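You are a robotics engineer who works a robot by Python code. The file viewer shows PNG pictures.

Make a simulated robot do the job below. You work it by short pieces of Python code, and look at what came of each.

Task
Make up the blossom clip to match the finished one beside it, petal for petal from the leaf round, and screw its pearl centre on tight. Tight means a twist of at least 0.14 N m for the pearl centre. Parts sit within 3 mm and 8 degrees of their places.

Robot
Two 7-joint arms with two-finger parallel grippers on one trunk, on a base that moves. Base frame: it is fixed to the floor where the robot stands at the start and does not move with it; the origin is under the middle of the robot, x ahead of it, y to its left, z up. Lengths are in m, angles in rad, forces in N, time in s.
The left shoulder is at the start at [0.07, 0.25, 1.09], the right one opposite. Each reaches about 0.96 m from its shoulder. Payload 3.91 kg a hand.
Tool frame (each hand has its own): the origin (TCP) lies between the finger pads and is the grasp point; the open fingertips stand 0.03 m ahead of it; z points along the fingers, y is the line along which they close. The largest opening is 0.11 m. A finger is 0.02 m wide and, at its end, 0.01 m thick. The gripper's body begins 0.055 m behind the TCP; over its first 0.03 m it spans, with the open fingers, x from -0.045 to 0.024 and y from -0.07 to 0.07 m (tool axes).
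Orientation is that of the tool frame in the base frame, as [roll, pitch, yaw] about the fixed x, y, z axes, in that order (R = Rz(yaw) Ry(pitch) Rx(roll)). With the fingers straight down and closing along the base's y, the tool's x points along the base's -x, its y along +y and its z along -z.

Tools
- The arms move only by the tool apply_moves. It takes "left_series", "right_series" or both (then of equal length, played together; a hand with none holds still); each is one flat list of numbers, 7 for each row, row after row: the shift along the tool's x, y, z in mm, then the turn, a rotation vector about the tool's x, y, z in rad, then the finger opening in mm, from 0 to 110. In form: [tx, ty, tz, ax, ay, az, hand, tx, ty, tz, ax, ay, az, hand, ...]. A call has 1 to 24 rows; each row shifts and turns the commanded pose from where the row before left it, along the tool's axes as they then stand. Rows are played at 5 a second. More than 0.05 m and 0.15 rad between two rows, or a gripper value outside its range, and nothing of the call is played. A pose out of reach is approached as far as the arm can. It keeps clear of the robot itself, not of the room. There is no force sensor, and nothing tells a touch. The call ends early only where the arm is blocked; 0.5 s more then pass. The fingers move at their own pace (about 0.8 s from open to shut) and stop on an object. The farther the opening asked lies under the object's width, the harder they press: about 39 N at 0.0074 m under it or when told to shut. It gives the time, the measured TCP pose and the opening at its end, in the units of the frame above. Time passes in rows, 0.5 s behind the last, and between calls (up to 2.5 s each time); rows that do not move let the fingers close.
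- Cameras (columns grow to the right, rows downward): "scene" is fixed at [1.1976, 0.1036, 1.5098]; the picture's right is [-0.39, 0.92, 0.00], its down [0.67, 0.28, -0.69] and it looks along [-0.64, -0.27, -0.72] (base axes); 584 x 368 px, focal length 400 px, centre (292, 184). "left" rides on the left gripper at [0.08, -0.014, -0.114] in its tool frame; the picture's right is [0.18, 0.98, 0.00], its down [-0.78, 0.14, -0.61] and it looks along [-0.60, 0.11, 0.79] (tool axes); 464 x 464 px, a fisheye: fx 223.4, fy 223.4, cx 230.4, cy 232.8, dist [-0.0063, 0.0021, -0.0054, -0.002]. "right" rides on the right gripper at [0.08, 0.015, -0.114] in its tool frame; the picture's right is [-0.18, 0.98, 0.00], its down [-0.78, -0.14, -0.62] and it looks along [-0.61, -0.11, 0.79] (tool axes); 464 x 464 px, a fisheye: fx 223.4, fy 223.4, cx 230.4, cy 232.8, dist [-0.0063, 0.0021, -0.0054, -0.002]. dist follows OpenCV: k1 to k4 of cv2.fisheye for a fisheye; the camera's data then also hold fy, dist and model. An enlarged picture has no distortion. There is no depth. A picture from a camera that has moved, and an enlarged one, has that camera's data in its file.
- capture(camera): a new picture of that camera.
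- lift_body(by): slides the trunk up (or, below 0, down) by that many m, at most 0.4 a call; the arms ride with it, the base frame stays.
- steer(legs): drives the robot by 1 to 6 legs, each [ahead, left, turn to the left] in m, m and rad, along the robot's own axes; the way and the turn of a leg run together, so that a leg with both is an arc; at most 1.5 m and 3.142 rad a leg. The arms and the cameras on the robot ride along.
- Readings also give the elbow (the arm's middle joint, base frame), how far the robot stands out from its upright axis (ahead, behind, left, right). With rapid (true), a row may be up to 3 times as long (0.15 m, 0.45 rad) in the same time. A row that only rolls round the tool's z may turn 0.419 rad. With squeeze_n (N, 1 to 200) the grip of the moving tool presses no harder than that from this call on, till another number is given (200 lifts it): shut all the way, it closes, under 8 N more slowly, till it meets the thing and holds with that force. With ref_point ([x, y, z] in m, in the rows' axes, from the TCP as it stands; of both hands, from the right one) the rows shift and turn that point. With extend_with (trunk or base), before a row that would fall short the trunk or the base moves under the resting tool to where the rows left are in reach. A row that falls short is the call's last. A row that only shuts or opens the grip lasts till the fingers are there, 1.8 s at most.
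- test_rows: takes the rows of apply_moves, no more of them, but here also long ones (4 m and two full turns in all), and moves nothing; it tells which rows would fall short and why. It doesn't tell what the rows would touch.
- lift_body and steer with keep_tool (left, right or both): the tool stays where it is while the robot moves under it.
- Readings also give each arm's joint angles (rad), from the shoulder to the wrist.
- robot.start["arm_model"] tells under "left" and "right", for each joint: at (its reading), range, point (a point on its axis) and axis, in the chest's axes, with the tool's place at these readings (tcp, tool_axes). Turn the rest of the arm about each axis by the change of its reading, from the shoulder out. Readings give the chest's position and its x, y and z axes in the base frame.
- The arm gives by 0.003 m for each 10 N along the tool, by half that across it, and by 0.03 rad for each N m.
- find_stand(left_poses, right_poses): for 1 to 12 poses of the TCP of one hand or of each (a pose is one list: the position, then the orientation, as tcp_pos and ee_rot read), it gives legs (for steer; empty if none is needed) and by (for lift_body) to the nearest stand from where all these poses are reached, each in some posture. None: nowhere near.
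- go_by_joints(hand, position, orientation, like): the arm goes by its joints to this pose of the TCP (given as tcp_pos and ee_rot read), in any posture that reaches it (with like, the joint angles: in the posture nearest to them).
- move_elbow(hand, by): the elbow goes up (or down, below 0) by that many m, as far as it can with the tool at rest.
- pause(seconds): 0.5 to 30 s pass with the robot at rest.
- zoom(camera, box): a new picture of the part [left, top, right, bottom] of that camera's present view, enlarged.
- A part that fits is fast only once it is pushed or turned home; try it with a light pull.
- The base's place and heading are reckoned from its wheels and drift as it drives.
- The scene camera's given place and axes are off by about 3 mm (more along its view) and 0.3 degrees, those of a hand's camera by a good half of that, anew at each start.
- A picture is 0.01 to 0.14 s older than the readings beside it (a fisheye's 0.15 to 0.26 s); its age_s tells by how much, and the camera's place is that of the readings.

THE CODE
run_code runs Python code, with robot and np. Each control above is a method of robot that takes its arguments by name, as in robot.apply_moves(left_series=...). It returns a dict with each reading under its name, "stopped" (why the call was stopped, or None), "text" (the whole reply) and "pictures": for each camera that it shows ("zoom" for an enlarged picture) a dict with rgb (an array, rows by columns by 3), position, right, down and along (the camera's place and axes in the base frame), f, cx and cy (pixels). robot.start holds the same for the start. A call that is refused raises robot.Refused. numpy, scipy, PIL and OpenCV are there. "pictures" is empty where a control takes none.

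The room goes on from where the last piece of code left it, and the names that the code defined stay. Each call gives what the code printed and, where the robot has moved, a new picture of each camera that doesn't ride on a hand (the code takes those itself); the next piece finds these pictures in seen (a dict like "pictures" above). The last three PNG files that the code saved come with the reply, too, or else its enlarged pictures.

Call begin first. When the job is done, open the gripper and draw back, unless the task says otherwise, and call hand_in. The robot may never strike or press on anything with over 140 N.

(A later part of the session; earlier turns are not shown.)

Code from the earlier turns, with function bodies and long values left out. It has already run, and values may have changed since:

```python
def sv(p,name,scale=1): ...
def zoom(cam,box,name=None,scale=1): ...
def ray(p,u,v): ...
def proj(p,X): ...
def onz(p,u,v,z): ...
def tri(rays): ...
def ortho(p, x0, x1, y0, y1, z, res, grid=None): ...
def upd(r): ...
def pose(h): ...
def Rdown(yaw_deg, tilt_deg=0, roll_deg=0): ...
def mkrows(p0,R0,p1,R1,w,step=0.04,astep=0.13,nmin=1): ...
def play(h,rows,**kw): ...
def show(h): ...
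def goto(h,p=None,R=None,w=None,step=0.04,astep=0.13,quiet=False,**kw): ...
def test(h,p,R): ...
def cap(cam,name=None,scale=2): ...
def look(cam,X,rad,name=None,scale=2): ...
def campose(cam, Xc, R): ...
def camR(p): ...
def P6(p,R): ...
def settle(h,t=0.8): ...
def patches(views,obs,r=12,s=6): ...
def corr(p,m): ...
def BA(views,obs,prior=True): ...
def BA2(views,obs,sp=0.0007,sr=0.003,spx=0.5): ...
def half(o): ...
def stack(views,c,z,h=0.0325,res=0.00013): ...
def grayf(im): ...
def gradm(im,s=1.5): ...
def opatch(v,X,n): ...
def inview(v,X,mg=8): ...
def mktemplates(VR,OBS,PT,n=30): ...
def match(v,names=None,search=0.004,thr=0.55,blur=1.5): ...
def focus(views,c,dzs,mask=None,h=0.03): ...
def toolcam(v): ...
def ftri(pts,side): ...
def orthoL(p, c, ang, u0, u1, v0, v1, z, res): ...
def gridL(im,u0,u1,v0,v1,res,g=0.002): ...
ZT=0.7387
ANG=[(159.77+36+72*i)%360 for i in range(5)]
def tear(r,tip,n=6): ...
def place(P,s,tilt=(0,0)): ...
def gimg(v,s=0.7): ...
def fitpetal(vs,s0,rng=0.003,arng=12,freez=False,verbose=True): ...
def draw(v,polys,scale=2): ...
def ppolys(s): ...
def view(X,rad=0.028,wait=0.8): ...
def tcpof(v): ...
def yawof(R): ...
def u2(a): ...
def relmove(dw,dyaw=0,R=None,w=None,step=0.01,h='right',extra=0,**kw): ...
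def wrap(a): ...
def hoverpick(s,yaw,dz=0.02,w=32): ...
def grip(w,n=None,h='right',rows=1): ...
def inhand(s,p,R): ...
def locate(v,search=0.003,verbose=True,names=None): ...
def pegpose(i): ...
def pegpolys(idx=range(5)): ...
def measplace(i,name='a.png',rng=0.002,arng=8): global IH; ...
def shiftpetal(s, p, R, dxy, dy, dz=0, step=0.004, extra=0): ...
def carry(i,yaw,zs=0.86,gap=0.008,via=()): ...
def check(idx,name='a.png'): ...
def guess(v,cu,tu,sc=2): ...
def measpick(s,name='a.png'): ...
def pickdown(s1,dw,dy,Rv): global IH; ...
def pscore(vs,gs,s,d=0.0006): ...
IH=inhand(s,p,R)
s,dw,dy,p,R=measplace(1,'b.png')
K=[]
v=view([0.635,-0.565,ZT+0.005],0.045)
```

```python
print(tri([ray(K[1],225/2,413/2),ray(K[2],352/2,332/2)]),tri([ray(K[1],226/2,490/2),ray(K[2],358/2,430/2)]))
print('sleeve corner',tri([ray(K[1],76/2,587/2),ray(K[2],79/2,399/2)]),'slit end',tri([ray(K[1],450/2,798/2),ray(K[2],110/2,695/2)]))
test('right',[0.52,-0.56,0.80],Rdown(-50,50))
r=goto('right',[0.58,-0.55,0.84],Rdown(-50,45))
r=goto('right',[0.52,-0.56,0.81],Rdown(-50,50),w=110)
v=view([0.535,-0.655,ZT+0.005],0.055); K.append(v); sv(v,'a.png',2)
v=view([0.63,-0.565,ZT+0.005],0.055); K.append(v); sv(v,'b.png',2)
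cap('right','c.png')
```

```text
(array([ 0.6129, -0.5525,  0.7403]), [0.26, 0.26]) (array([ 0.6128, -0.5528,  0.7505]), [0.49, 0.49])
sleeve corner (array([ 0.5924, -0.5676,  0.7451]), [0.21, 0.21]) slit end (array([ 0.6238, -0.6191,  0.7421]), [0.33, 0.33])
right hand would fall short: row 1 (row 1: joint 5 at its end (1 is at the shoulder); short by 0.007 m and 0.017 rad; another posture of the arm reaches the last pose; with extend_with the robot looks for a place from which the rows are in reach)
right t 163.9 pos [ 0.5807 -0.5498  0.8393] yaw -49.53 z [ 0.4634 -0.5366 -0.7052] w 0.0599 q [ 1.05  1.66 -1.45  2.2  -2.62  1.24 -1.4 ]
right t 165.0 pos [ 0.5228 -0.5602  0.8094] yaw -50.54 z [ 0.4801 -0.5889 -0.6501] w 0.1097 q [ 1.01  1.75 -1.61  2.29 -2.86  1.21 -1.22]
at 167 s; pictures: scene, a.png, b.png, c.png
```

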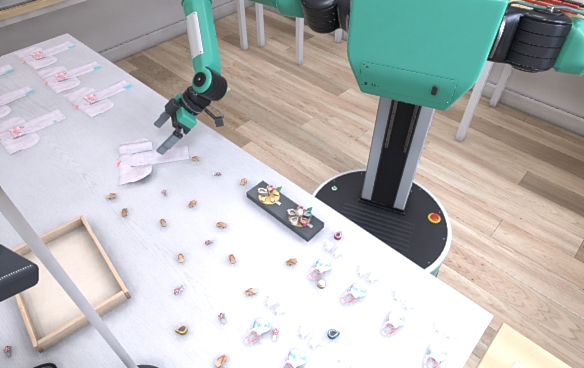

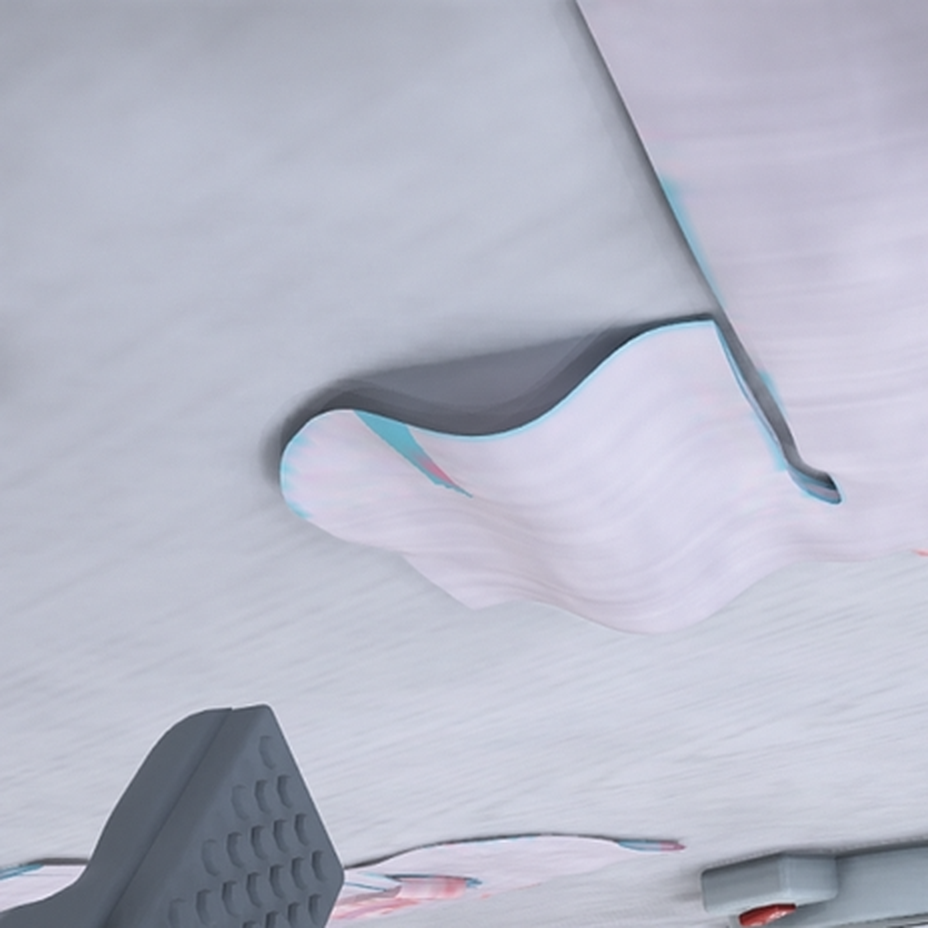

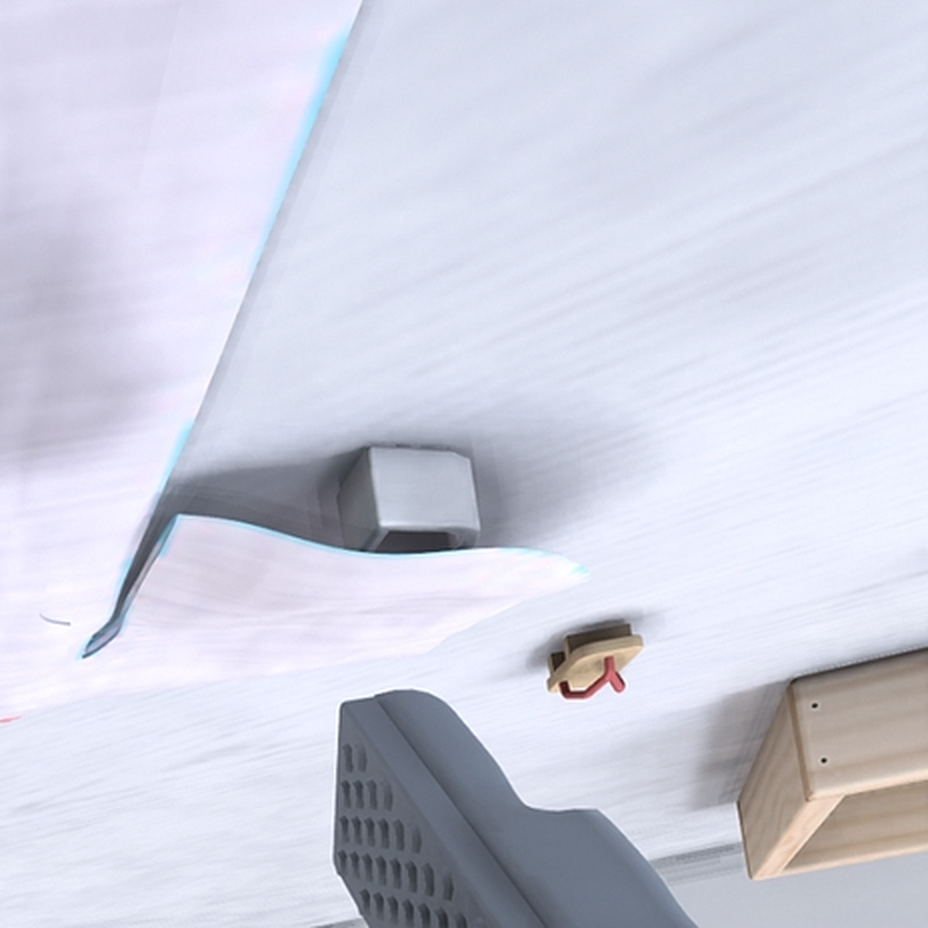

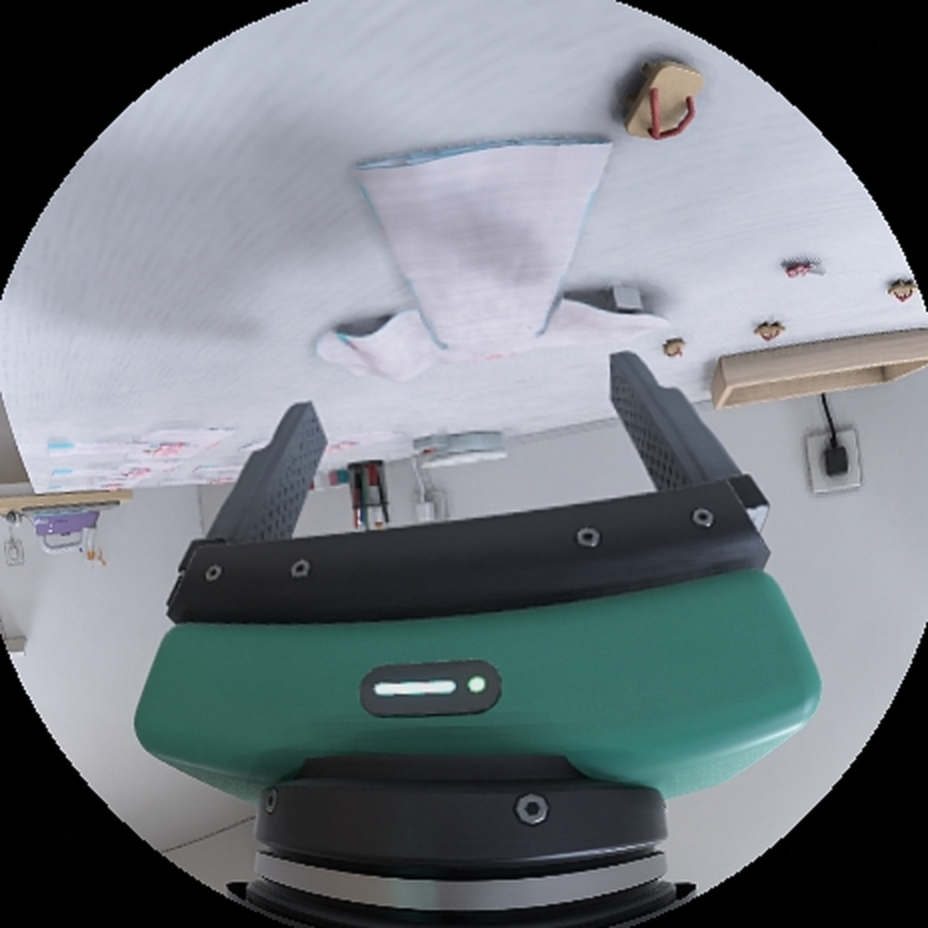

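```python
lowv=K[3]
ax=np.array([0.61,-0.79,0]); ax/=np.linalg.norm(ax); bx_=np.array([-ax[1],ax[0],0])
def onplane(v,u,w,p0,n):
    o,d=ray(v,u,w); return o+d*((np.array(p0)-o)@n)/(d@n)
print('near end profile')
for u,w in [(714,321),(680,324),(640,336),(600,370),(560,408),(520,429),(480,436),(440,434),(400,421),(350,409)]:
    X=onplane(lowv,u/2,w/2,[0.541,-0.609,0],ax); print(X,'b %.4f h %.1f'%(X@bx_,(X[2]-ZT)*1000))
print('far end')
for u,w in [(790,568),(750,590),(710,618),(655,633),(600,622),(550,603)]:
    X=onplane(lowv,u/2,w/2,[0.553,-0.713,0],ax); print(X,'b %.4f h %.1f'%(X@bx_,(X[2]-ZT)*1000))
goto('right',[0.56,-0.58,0.87],Rdown(-52,25),w=60,quiet=True)
goto('right',[0.553,-0.657,0.83],Rdown(-52.3),w=60)
v=view([0.553,-0.657,ZT+0.005],0.06); K.append(v); sv(v,'a.png',2)
sv(ortho(v,0.49,0.61,-0.72,-0.60,ZT+0.012,0.00015,0.01),'b.png')
```

```text
near end profile
[ 0.5415 -0.6086  0.7379] b 0.0566 h -0.8
[ 0.5385 -0.6109  0.7376] b 0.0528 h -1.1
[ 0.5349 -0.6137  0.7382] b 0.0483 h -0.5
[ 0.531  -0.6167  0.7413] b 0.0434 h 2.6
[ 0.5271 -0.6197  0.7448] b 0.0385 h 6.1
[ 0.5234 -0.6226  0.7464] b 0.0337 h 7.7
[ 0.5198 -0.6254  0.7465] b 0.0292 h 7.8
[ 0.5162 -0.6281  0.7455] b 0.0247 h 6.8
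[ 0.5128 -0.6308  0.7434] b 0.0204 h 4.7
[ 0.5085 -0.6341  0.7411] b 0.0149 h 2.4
far end
[ 0.5924 -0.6826  0.7402] b 0.0518 h 1.5
[ 0.587  -0.6867  0.7428] b 0.0449 h 4.1
[ 0.5815 -0.691   0.7463] b 0.0380 h 7.6
[ 0.5743 -0.6966  0.7474] b 0.0288 h 8.7
[ 0.5674 -0.7019  0.7443] b 0.0201 h 5.6
[ 0.5612 -0.7066  0.74  ] b 0.0124 h 1.3
right t 169.3 pos [ 0.5498 -0.6568  0.8302] yaw -52.34 z [-0.0065  0.0026 -1.    ] w 0.0706 q [ 1.1   1.66 -1.33  1.62 -1.54  1.35 -2.27]
at 170 s; pictures: scene, a.png, b.png
```

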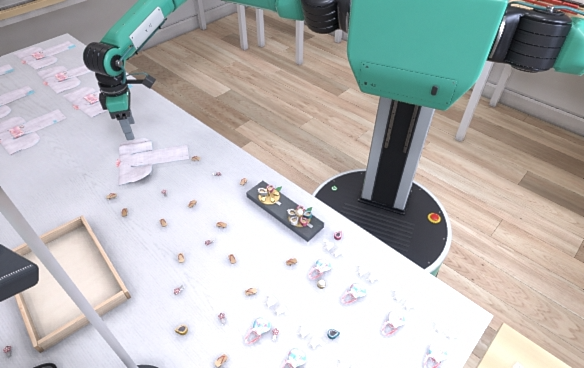

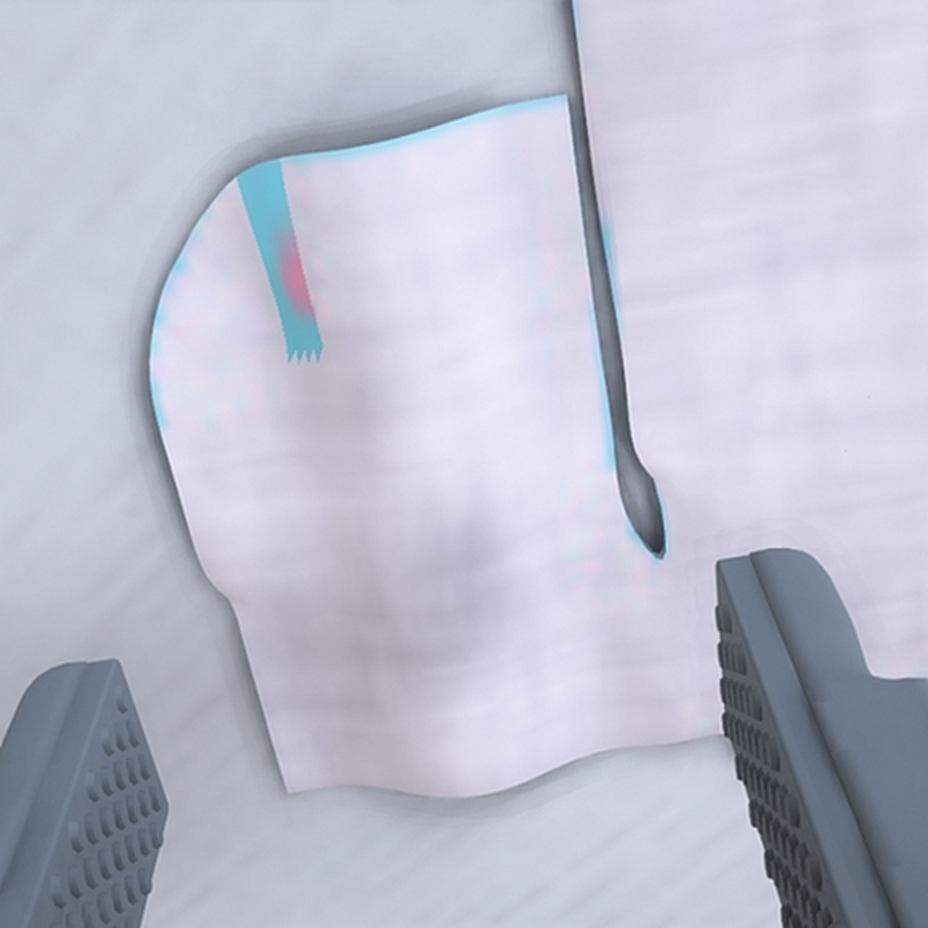

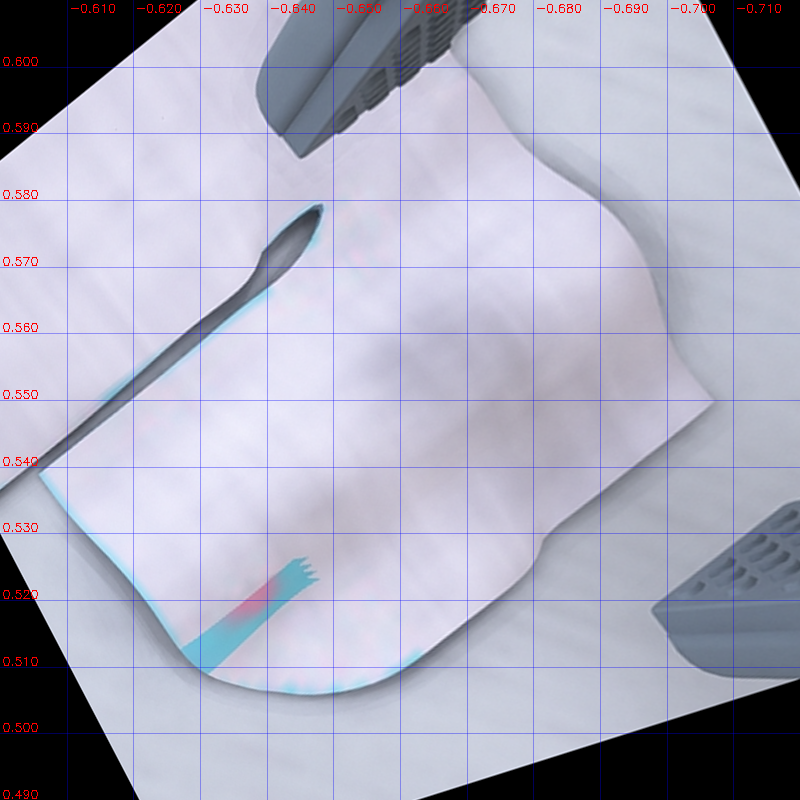

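```python
KS0=zoom('scene',[105,125,215,194])
pk=0.845*ax+0.0305*bx_; print(pk)
goto('right',[pk[0],pk[1],ZT+0.03+0.025],Rdown(-52.3),w=46,step=0.02)
settle('right'); v=view(pk+[0,0,ZT],0.04,wait=0); p,R=tcpof(v); print(p,pose('right')[0])
p=(p+pose('right')[0])/2
relmove(np.r_[pk[:2],ZT+0.03+0.0045]-p,0,R,step=0.005,extra=1); show('right')
v=view(pk+[0,0,ZT],0.04); sv(v,'a.png',2); print(tcpof(v)[0])
grip(0,5); settle('right',1.5); show('right')
v=view(pk+[0,0,ZT],0.04,wait=0); sv(v,'b.png',2); print(tcpof(v)[0])
zoom('scene',[105,125,215,194],'c.png',2)
```

```text
[ 0.5406 -0.6502  0.    ]
right t 171.5 pos [ 0.5394 -0.65    0.7935] yaw -52.29 z [ 0.0025 -0.0006 -1.    ] w 0.0475 q [ 1.05  1.66 -1.38  1.65 -1.55  1.24 -2.25]
[ 0.5398 -0.6495  0.7935] [ 0.5398 -0.65    0.7937]
right t 174.4 pos [ 0.5437 -0.6502  0.7744] yaw -52.29 z [ 0.0041  0.0006 -1.    ] w 0.0463 q [ 1.02  1.64 -1.39  1.62 -1.55  1.2  -2.25]
[ 0.5424 -0.6494  0.774 ]
width 0.0004
right t 181.8 pos [ 0.5444 -0.6512  0.7749] yaw -52.29 z [ 0.0025 -0.0006 -1.    ] w 0.0004 q [ 1.02  1.64 -1.39  1.62 -1.55  1.2  -2.25]
[ 0.544  -0.6507  0.7747]
at 182 s; pictures: scene, a.png, b.png, c.png
```

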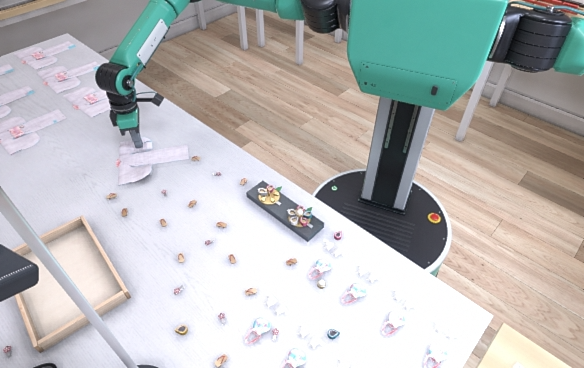

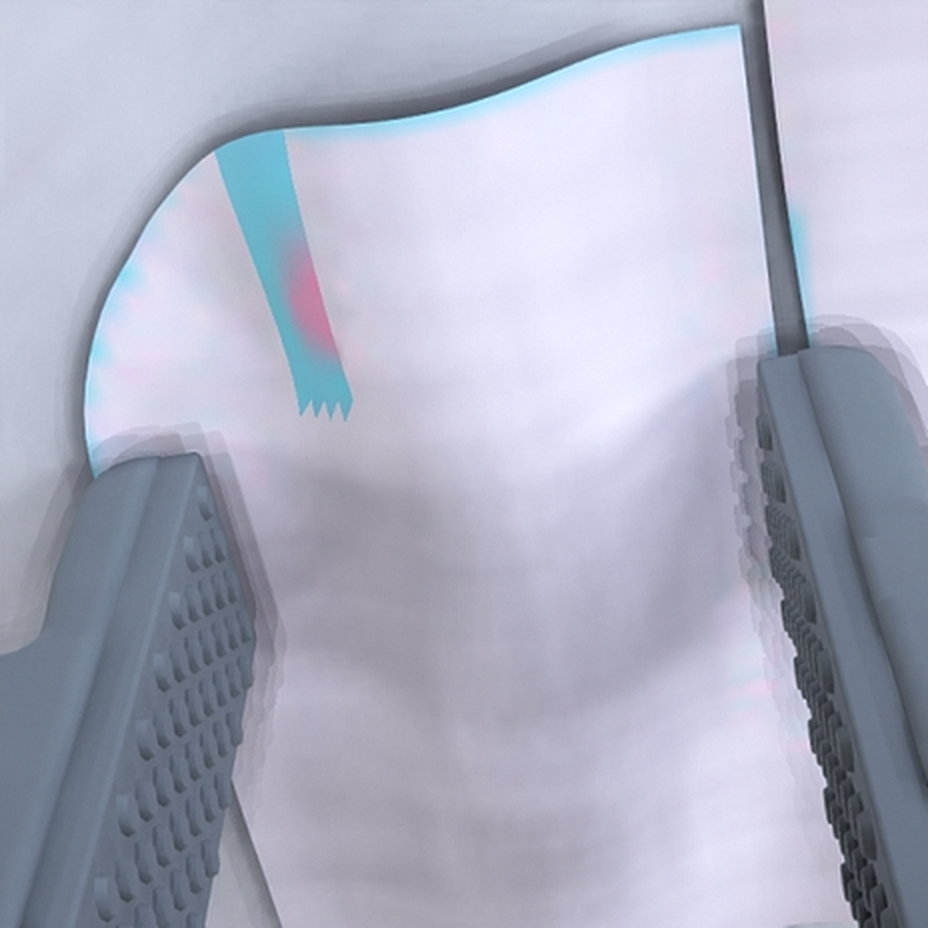

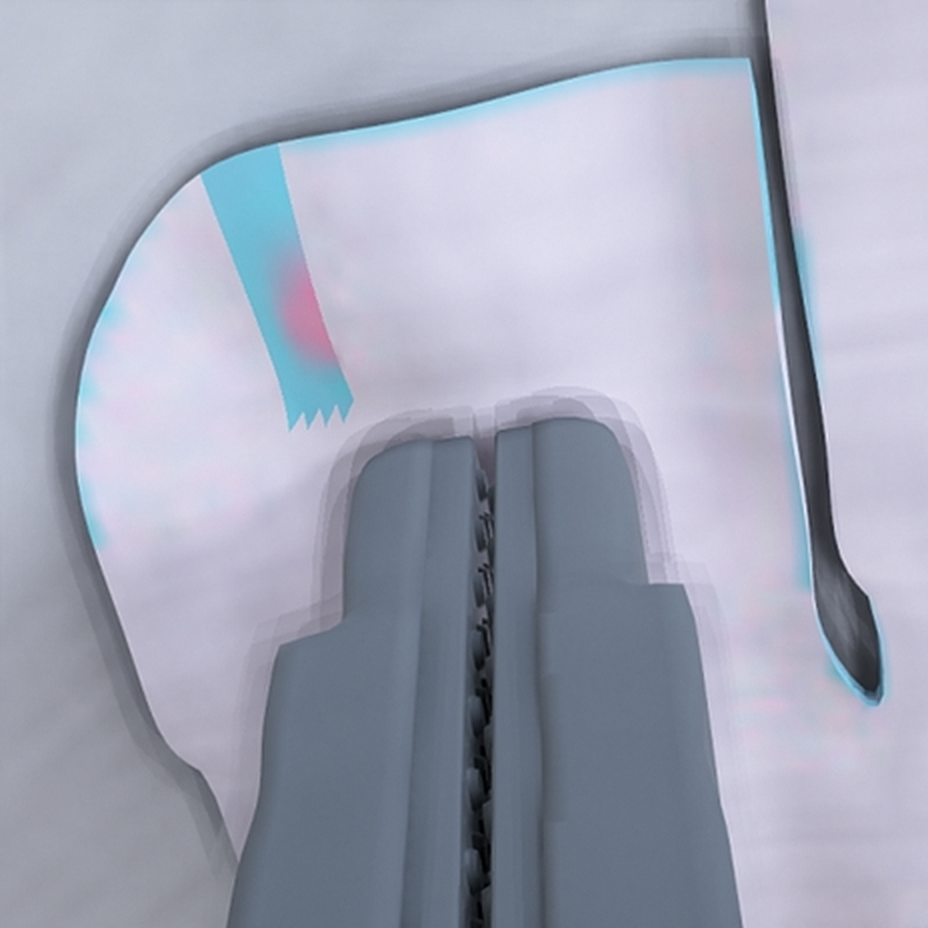

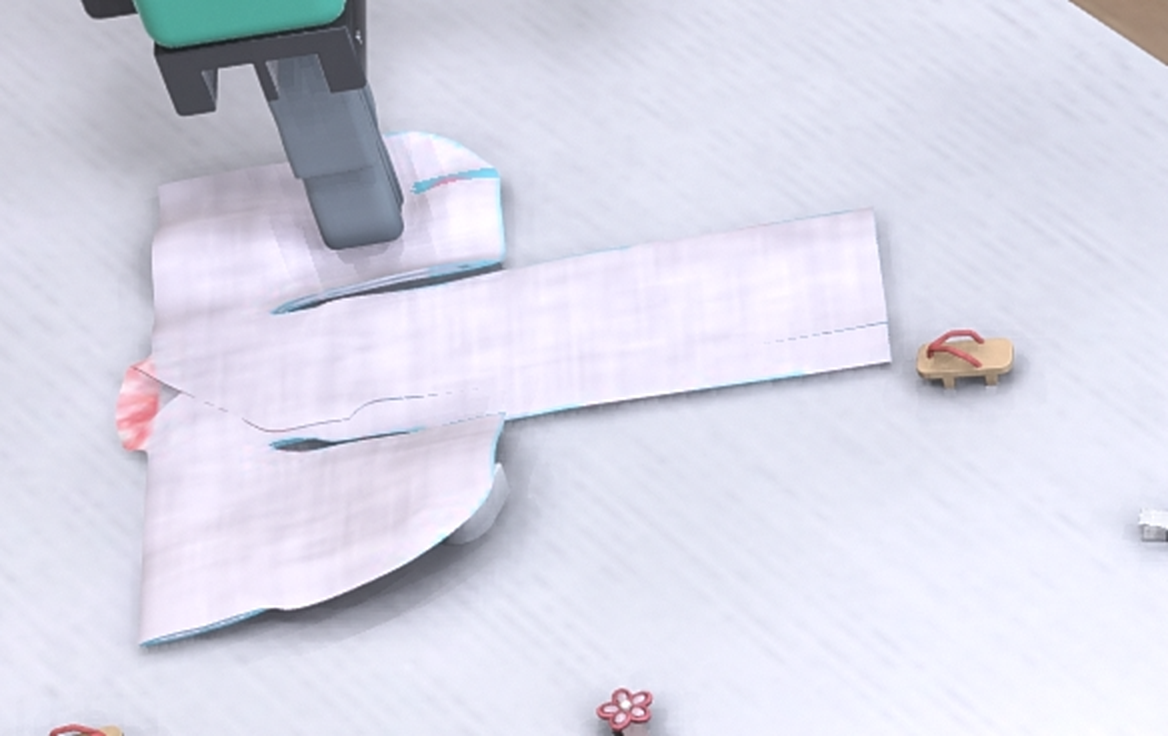

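```python
relmove([0,0,0.03],0,step=0.008)
grip(16,10)
pk=np.array([0.606,-0.651,0])
goto('right',[pk[0],pk[1],ZT+0.03+0.025],Rdown(-52.3),step=0.02)
v=view(pk+[0,0,ZT],0.05); p,R=tcpof(v); p=(p+pose('right')[0])/2; print(p); sv(v,'a.png',2)
relmove(np.r_[pk[:2],ZT+0.03+0.006]-p,0,R,step=0.005,extra=1)
v=view(pk+[0,0,ZT],0.05); p,R=tcpof(v); p=(p+pose('right')[0])/2; print(p)
relmove([0,0,ZT+0.03+0.0005-p[2]],0,R,step=0.002,extra=1)
v=view(pk+[0,0,ZT],0.05); print(tcpof(v)[0],pose('right')[0])
dk=np.array([0.39,-0.92,0])
relmove(dk*0.015,0,R,step=0.003,extra=1)
v=view(pk+[0,0,ZT],0.05); print(tcpof(v)[0],pose('right')[0]); sv(v,'b.png',2)
zoom('scene',[105,125,215,194],'c.png',2)
```

```text
width 0.0161
right t 184.8 pos [ 0.6056 -0.6499  0.7945] yaw -52.40 z [-0.0007 -0.0018 -1.    ] w 0.0161 q [ 1.06  1.5  -1.29  1.48 -1.58  1.33 -2.25]
[ 0.6057 -0.6495  0.7946]
[ 0.6079 -0.6514  0.7747]
[ 0.6059 -0.652   0.7732] [ 0.6066 -0.6522  0.7726]
[ 0.6115 -0.6646  0.7723] [ 0.6125 -0.665   0.7714]
at 191 s; pictures: scene, a.png, b.png, c.png
```

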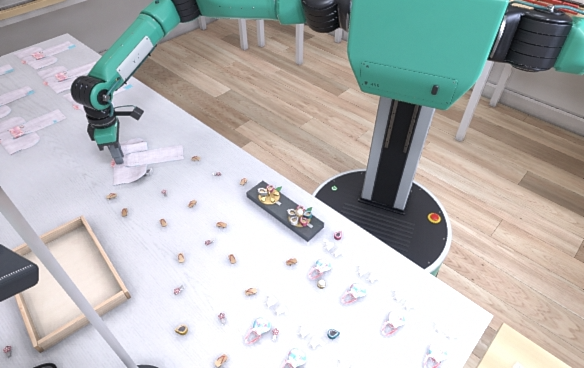

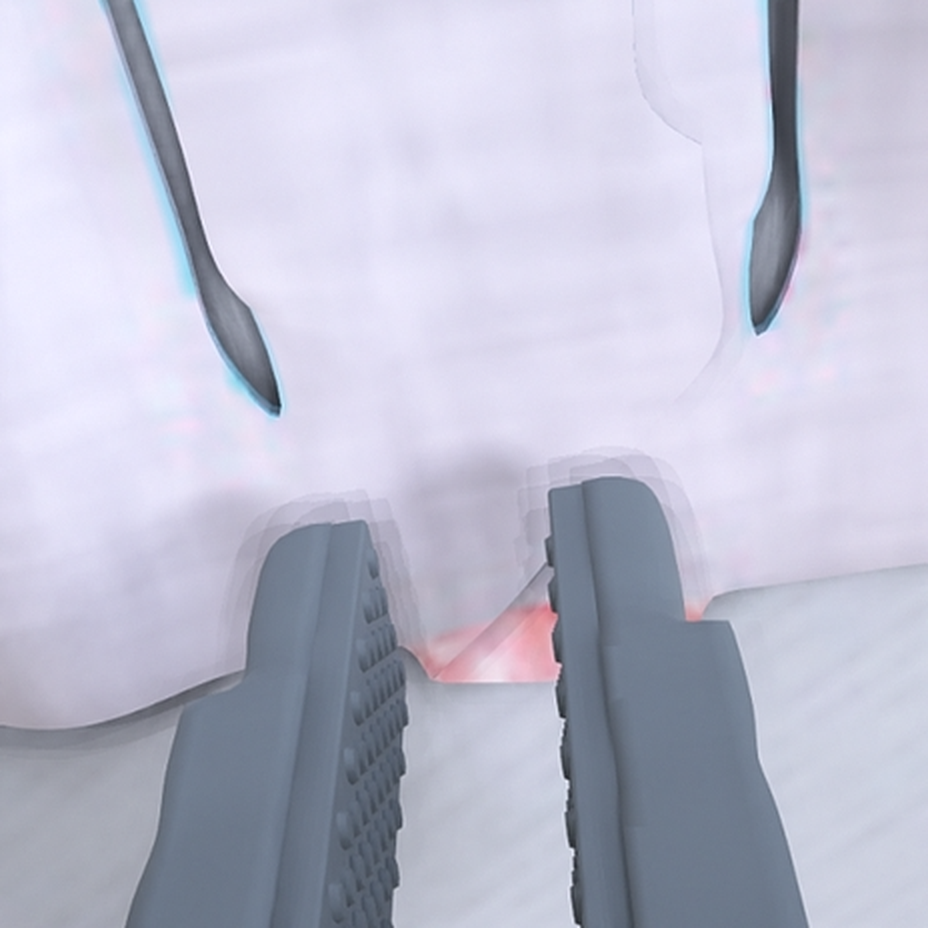

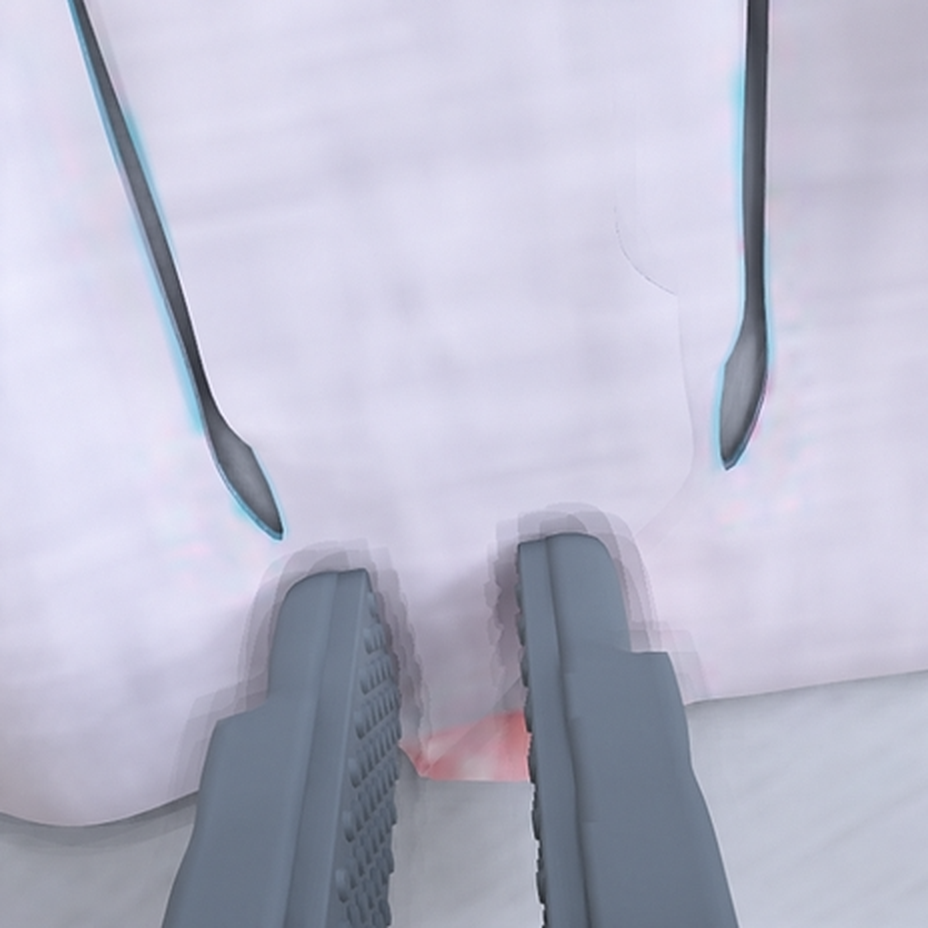

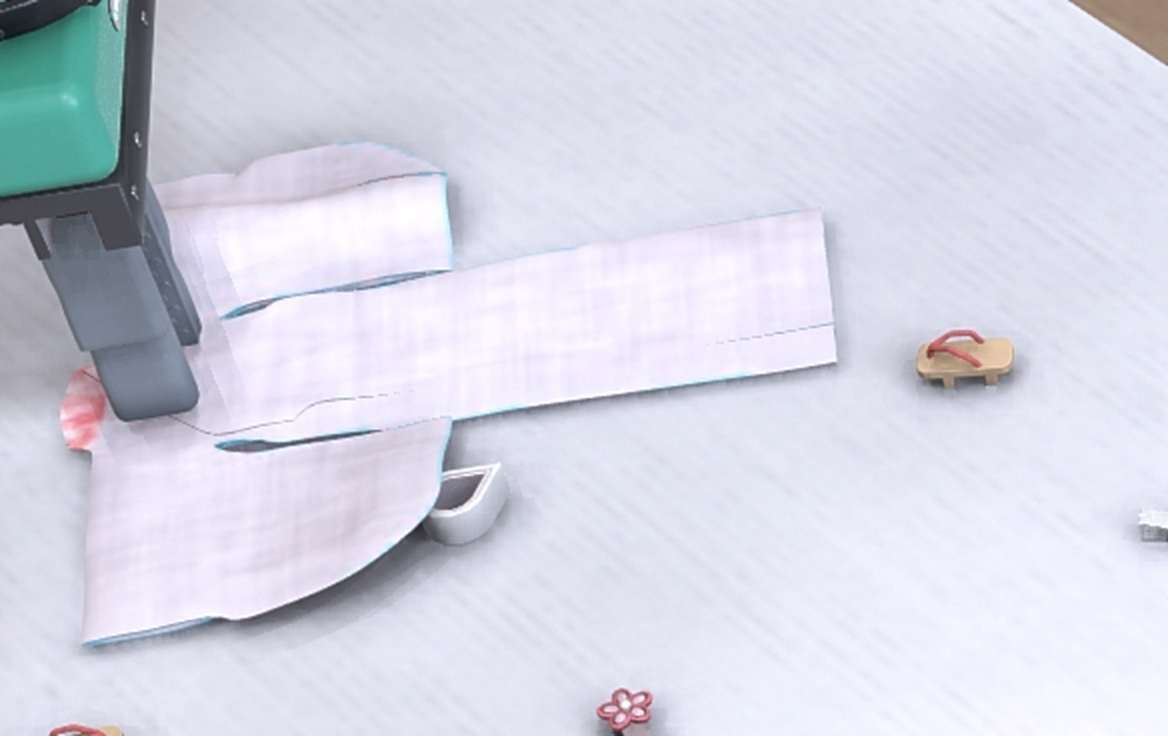

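```python
relmove(dk*0.031,0,R,step=0.004,extra=1); show('right')
relmove([0,0,0.012],0,R,step=0.003)
relmove([0,0,0.05],0,R,step=0.02)
goto('right',[0.63,-0.56,0.84],Rdown(-25),w=30)
v=view([0.626,-0.559,ZT+0.005],0.05); sv(v,'a.png',2)
zoom('scene',[95,125,205,194],'c.png',2)
```

```text
right t 193.3 pos [ 0.6238 -0.6936  0.7732] yaw -52.23 z [ 0.0014  0.0024 -1.    ] w 0.0161 q [ 1.06  1.42 -1.32  1.27 -1.56  1.3  -2.4 ]
right t 196.8 pos [ 0.6293 -0.5567  0.8364] yaw -24.84 z [-0.001  -0.0046 -1.    ] w 0.0306 q [ 1.11  1.45 -1.23  1.68 -1.64  1.46 -2.48]
at 198 s; pictures: scene, a.png, c.png
```

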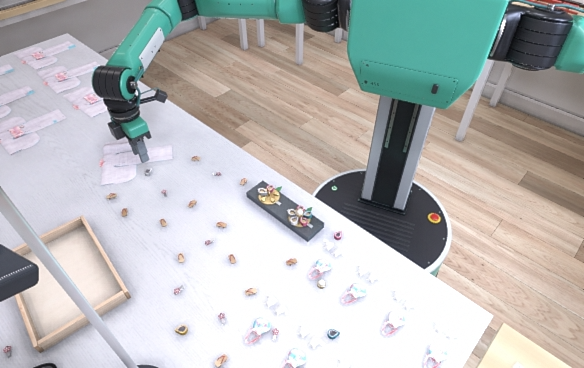

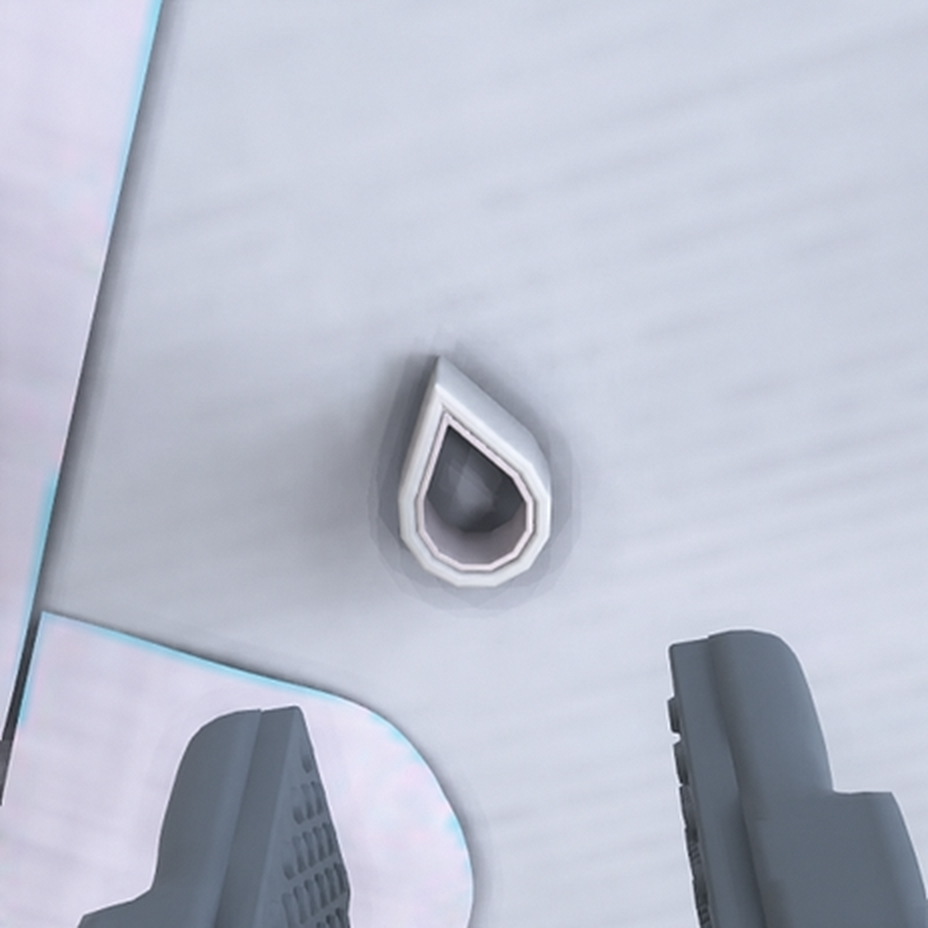

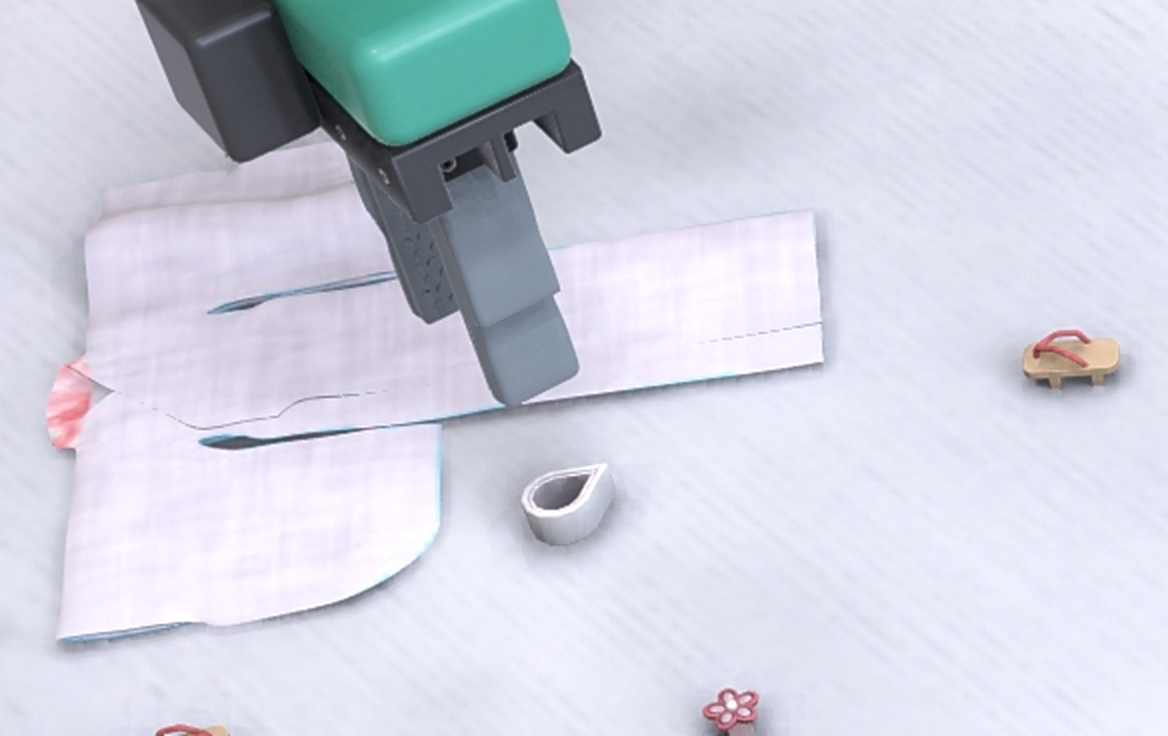

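```python
sW=guess(v,(474,512),(447,416))
s1,dw,dy,Rv=hoverpick(sW,sW[3],w=29)
```

```text
petal [  0.6261  -0.5583   0.7493 -19.6929] score 1.350
right t 199.4 pos [ 0.6327 -0.5595  0.7933] yaw -19.74 z [ 0.0021 -0.0001 -1.    ] w 0.0287 q [ 1.04  1.42 -1.26  1.64 -1.66  1.36 -2.59]
petal [  0.6271  -0.5578   0.7483 -19.6398] score 1.666
tcp(cam) [ 0.6315 -0.5584  0.7936] tilt [0.0026 0.0004] in hand (array([ 0.0045, -0.001 ,  0.0452]), np.float64(0.006839151903392349)) 
 need mm [  1.2203  -1.4182 -22.1619] dyaw 0.01
at 200 s; pictures: scene, a.png
```

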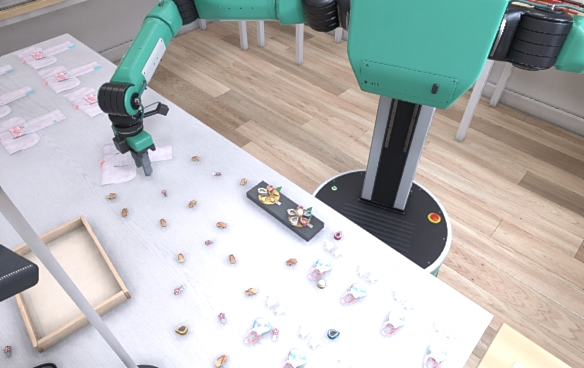

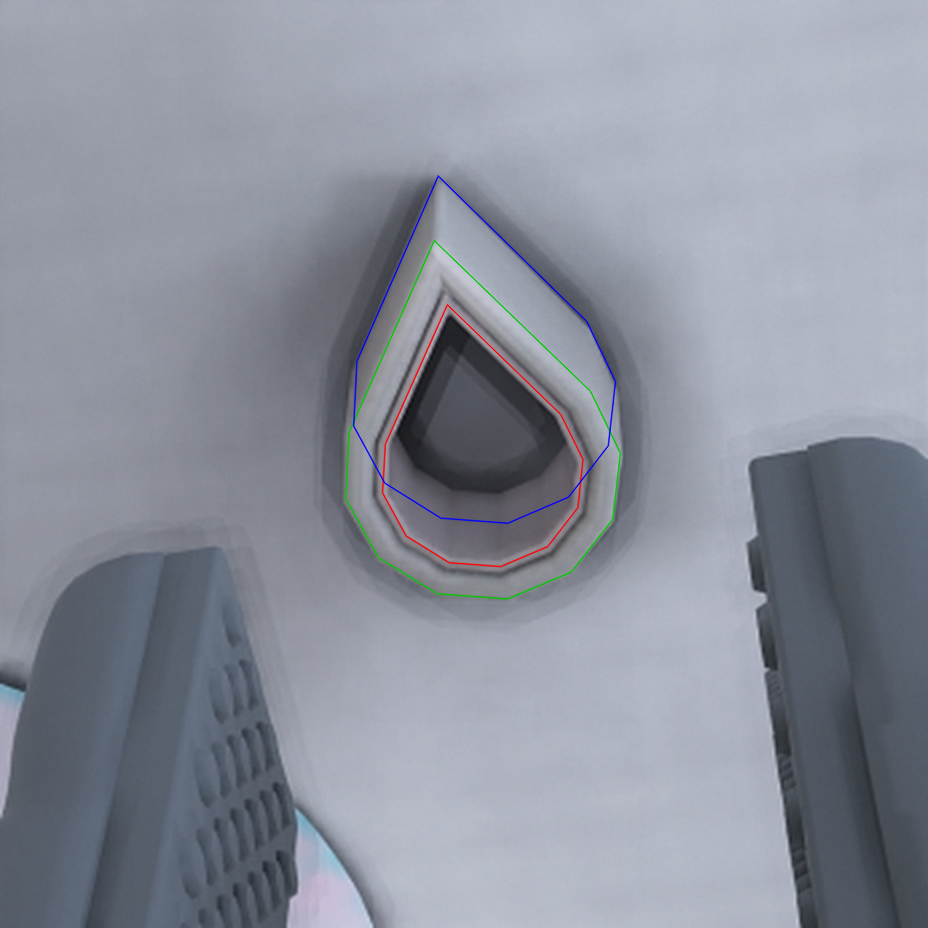

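```python
grip(25)
s=pickdown(s1,dw,dy,Rv)
```

```text
width 0.0259
petal [  0.6273  -0.5581   0.7485 -19.655 ] score 1.600
tcp(cam) [ 0.632  -0.5589  0.7709] tilt [0.0033 0.0012] in hand (array([ 0.0048, -0.0008,  0.0223]), np.float64(-0.09961788013322348)) 
 need mm [ 0.9058 -1.1191  0.6559] dyaw -0.10
width 0.0167
petal [  0.6271  -0.5592   0.7481 -18.7059] score 1.547
tcp(cam) [ 0.6341 -0.5619  0.7715] tilt [-0.0021 -0.0002] in hand (array([0.0075, 0.0002, 0.0232]), np.float64(1.0211637559190763)) 
 need mm [-1.3765  0.7951 -0.2055] dyaw 1.02
petal [  0.6282  -0.557    0.7683 -18.4818] score 1.320
petal [  0.6281  -0.557    0.7684 -18.5045] score 1.320
IH (array([0.0074, 0.0002, 0.0235]), np.float64(1.1512129214214895)) 0.0172
at 208 s; pictures: scene, b.png, c.png, a.png
```

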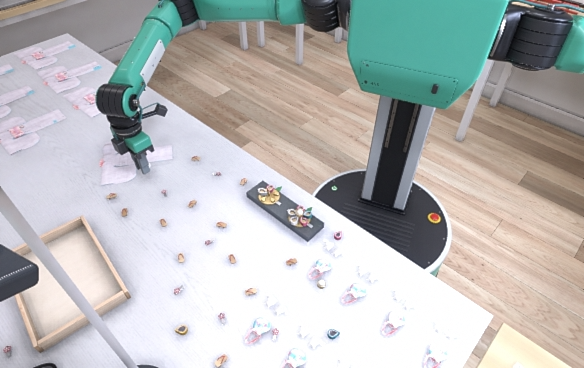

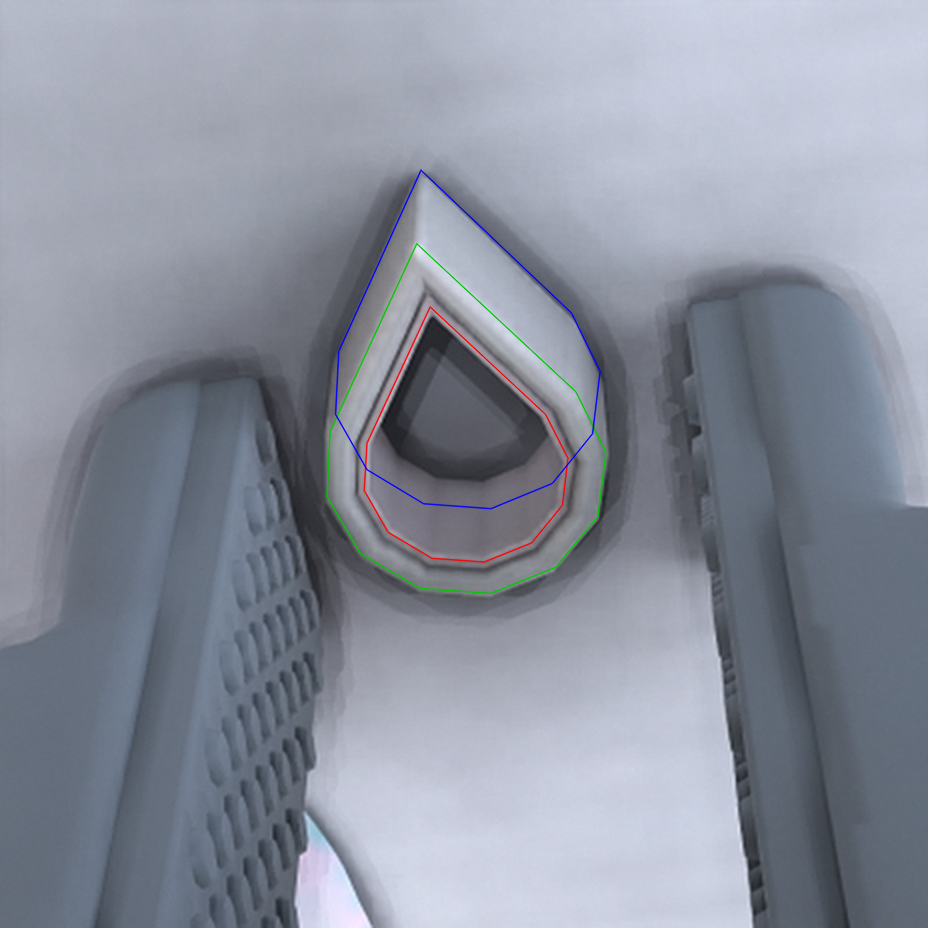

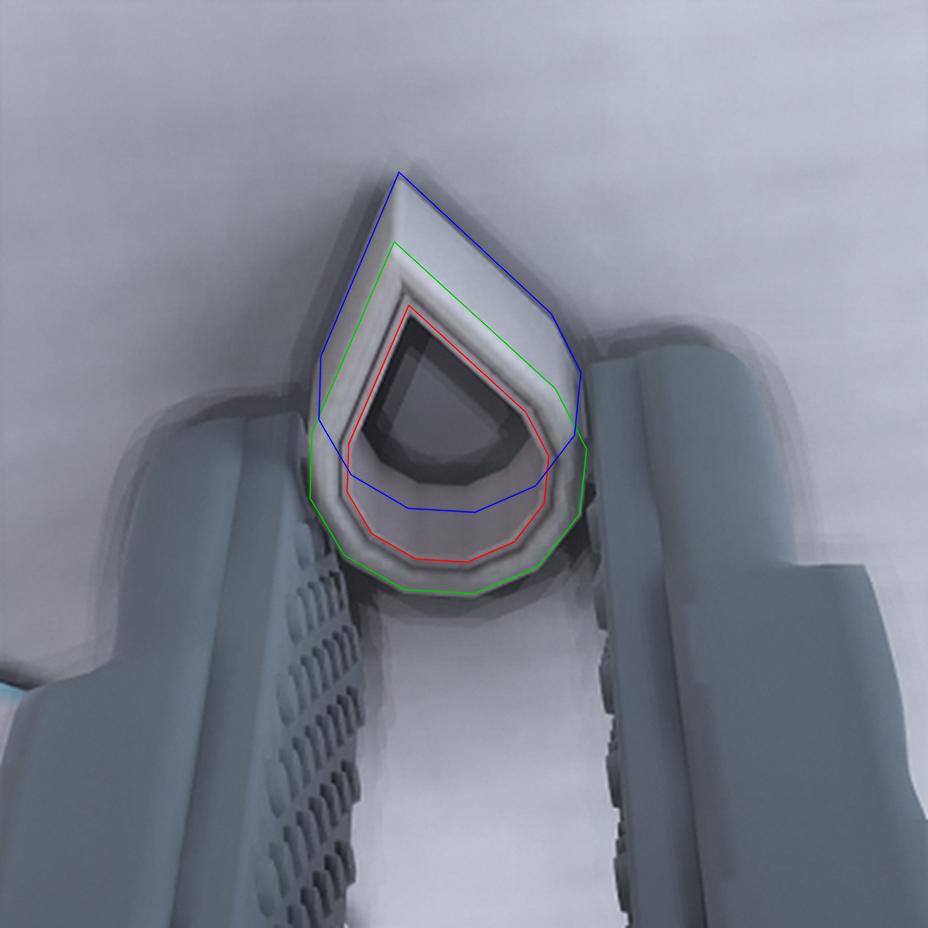

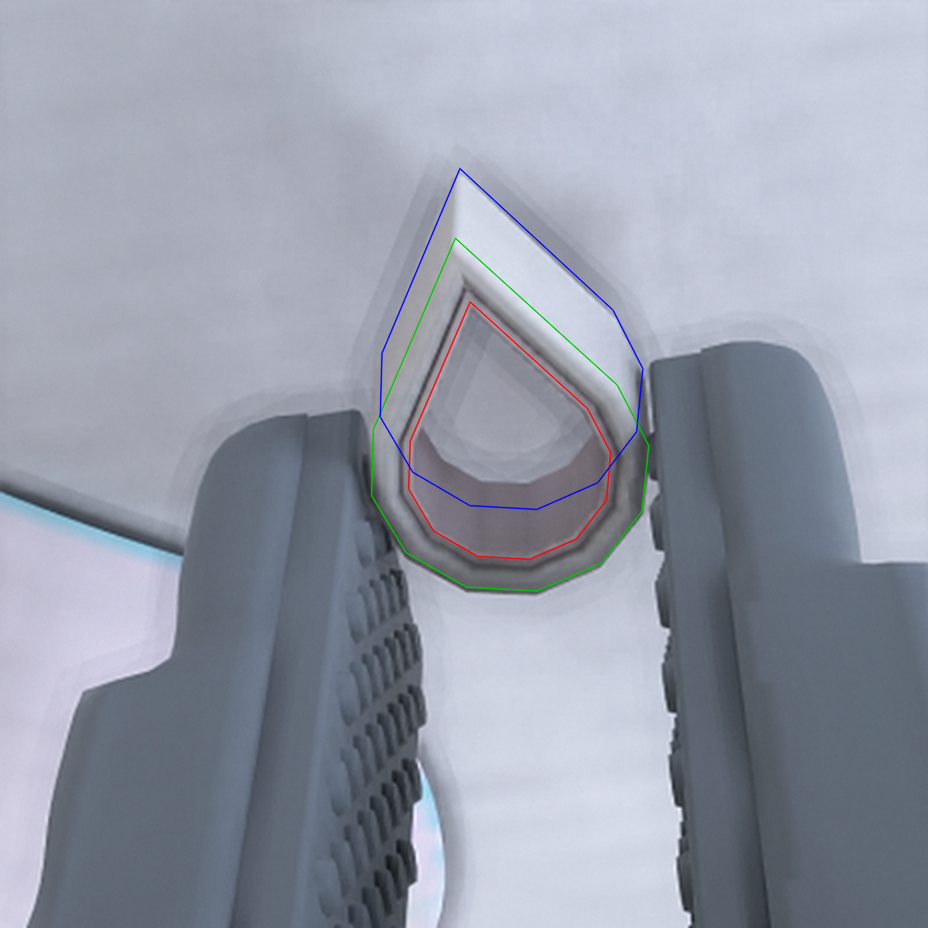

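```python
carry(2,ANG[2]-360-IH[1])
s,dw,dy,p,R=measplace(2,'b.png')
shiftpetal(s,p,R,dw,dy,dw[2]+0.0075,step=0.003,extra=1)
s,dw,dy,p,R=measplace(2)
```

```text
right t 213.8 pos [ 0.6134 -0.2232  0.8074] yaw -21.41 z [ 0.0002  0.0006 -1.    ] w 0.0172 q [ 1.11  0.97 -1.29  2.1  -1.84  1.61 -1.68]
locate {'h1': 0.73, 'h2': 0.9, 'lf': 0.86, 's1': 0.86, 's2': 0.75, 's3': 0.87, 's4': 0.82, 's5': 0.8, 's6': 0.74} d [-0.54 -0.02  0.92 -0.17  4.49 -0.25] res mm 0.7
petal [  0.6054  -0.2203   0.7835 -20.1486] score 1.494
petal [  0.6052  -0.2202   0.7839 -20.1595] score 1.498
in hand (array([0.0073, 0.0002, 0.0235]), np.float64(1.0102890311298722)) free z (array([0.0075, 0.0003, 0.0231]), np.float64(0.9992901030375094))
tcp [ 0.6121 -0.2232  0.807 ] tilt [0.0013 0.0017] need mm [  2.8231   1.4599 -13.5071] dyaw -0.08145488654395194
locate {'h1': 0.75, 'h2': 0.89, 'lf': 0.85, 's1': 0.86, 's2': 0.74, 's3': 0.88, 's4': 0.81} d [-1.07  0.46  0.47 -1.42  0.61 -0.72] res mm 0.65
petal [  0.6087  -0.219    0.7776 -20.2409] score 1.533
petal [  0.6085  -0.2189   0.778  -20.2767] score 1.540
in hand (array([0.0073, 0.0002, 0.0235]), np.float64(0.9270605104813967)) free z (array([0.0076, 0.0002, 0.0231]), np.float64(0.8913365003757576))
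tcp [ 0.6154 -0.2216  0.8012] tilt [ 0.0035 -0.0087] need mm [-0.4466  0.1872 -7.6138] dyaw 0.01094408597941765
at 216 s; pictures: scene, b.png, a.png
```

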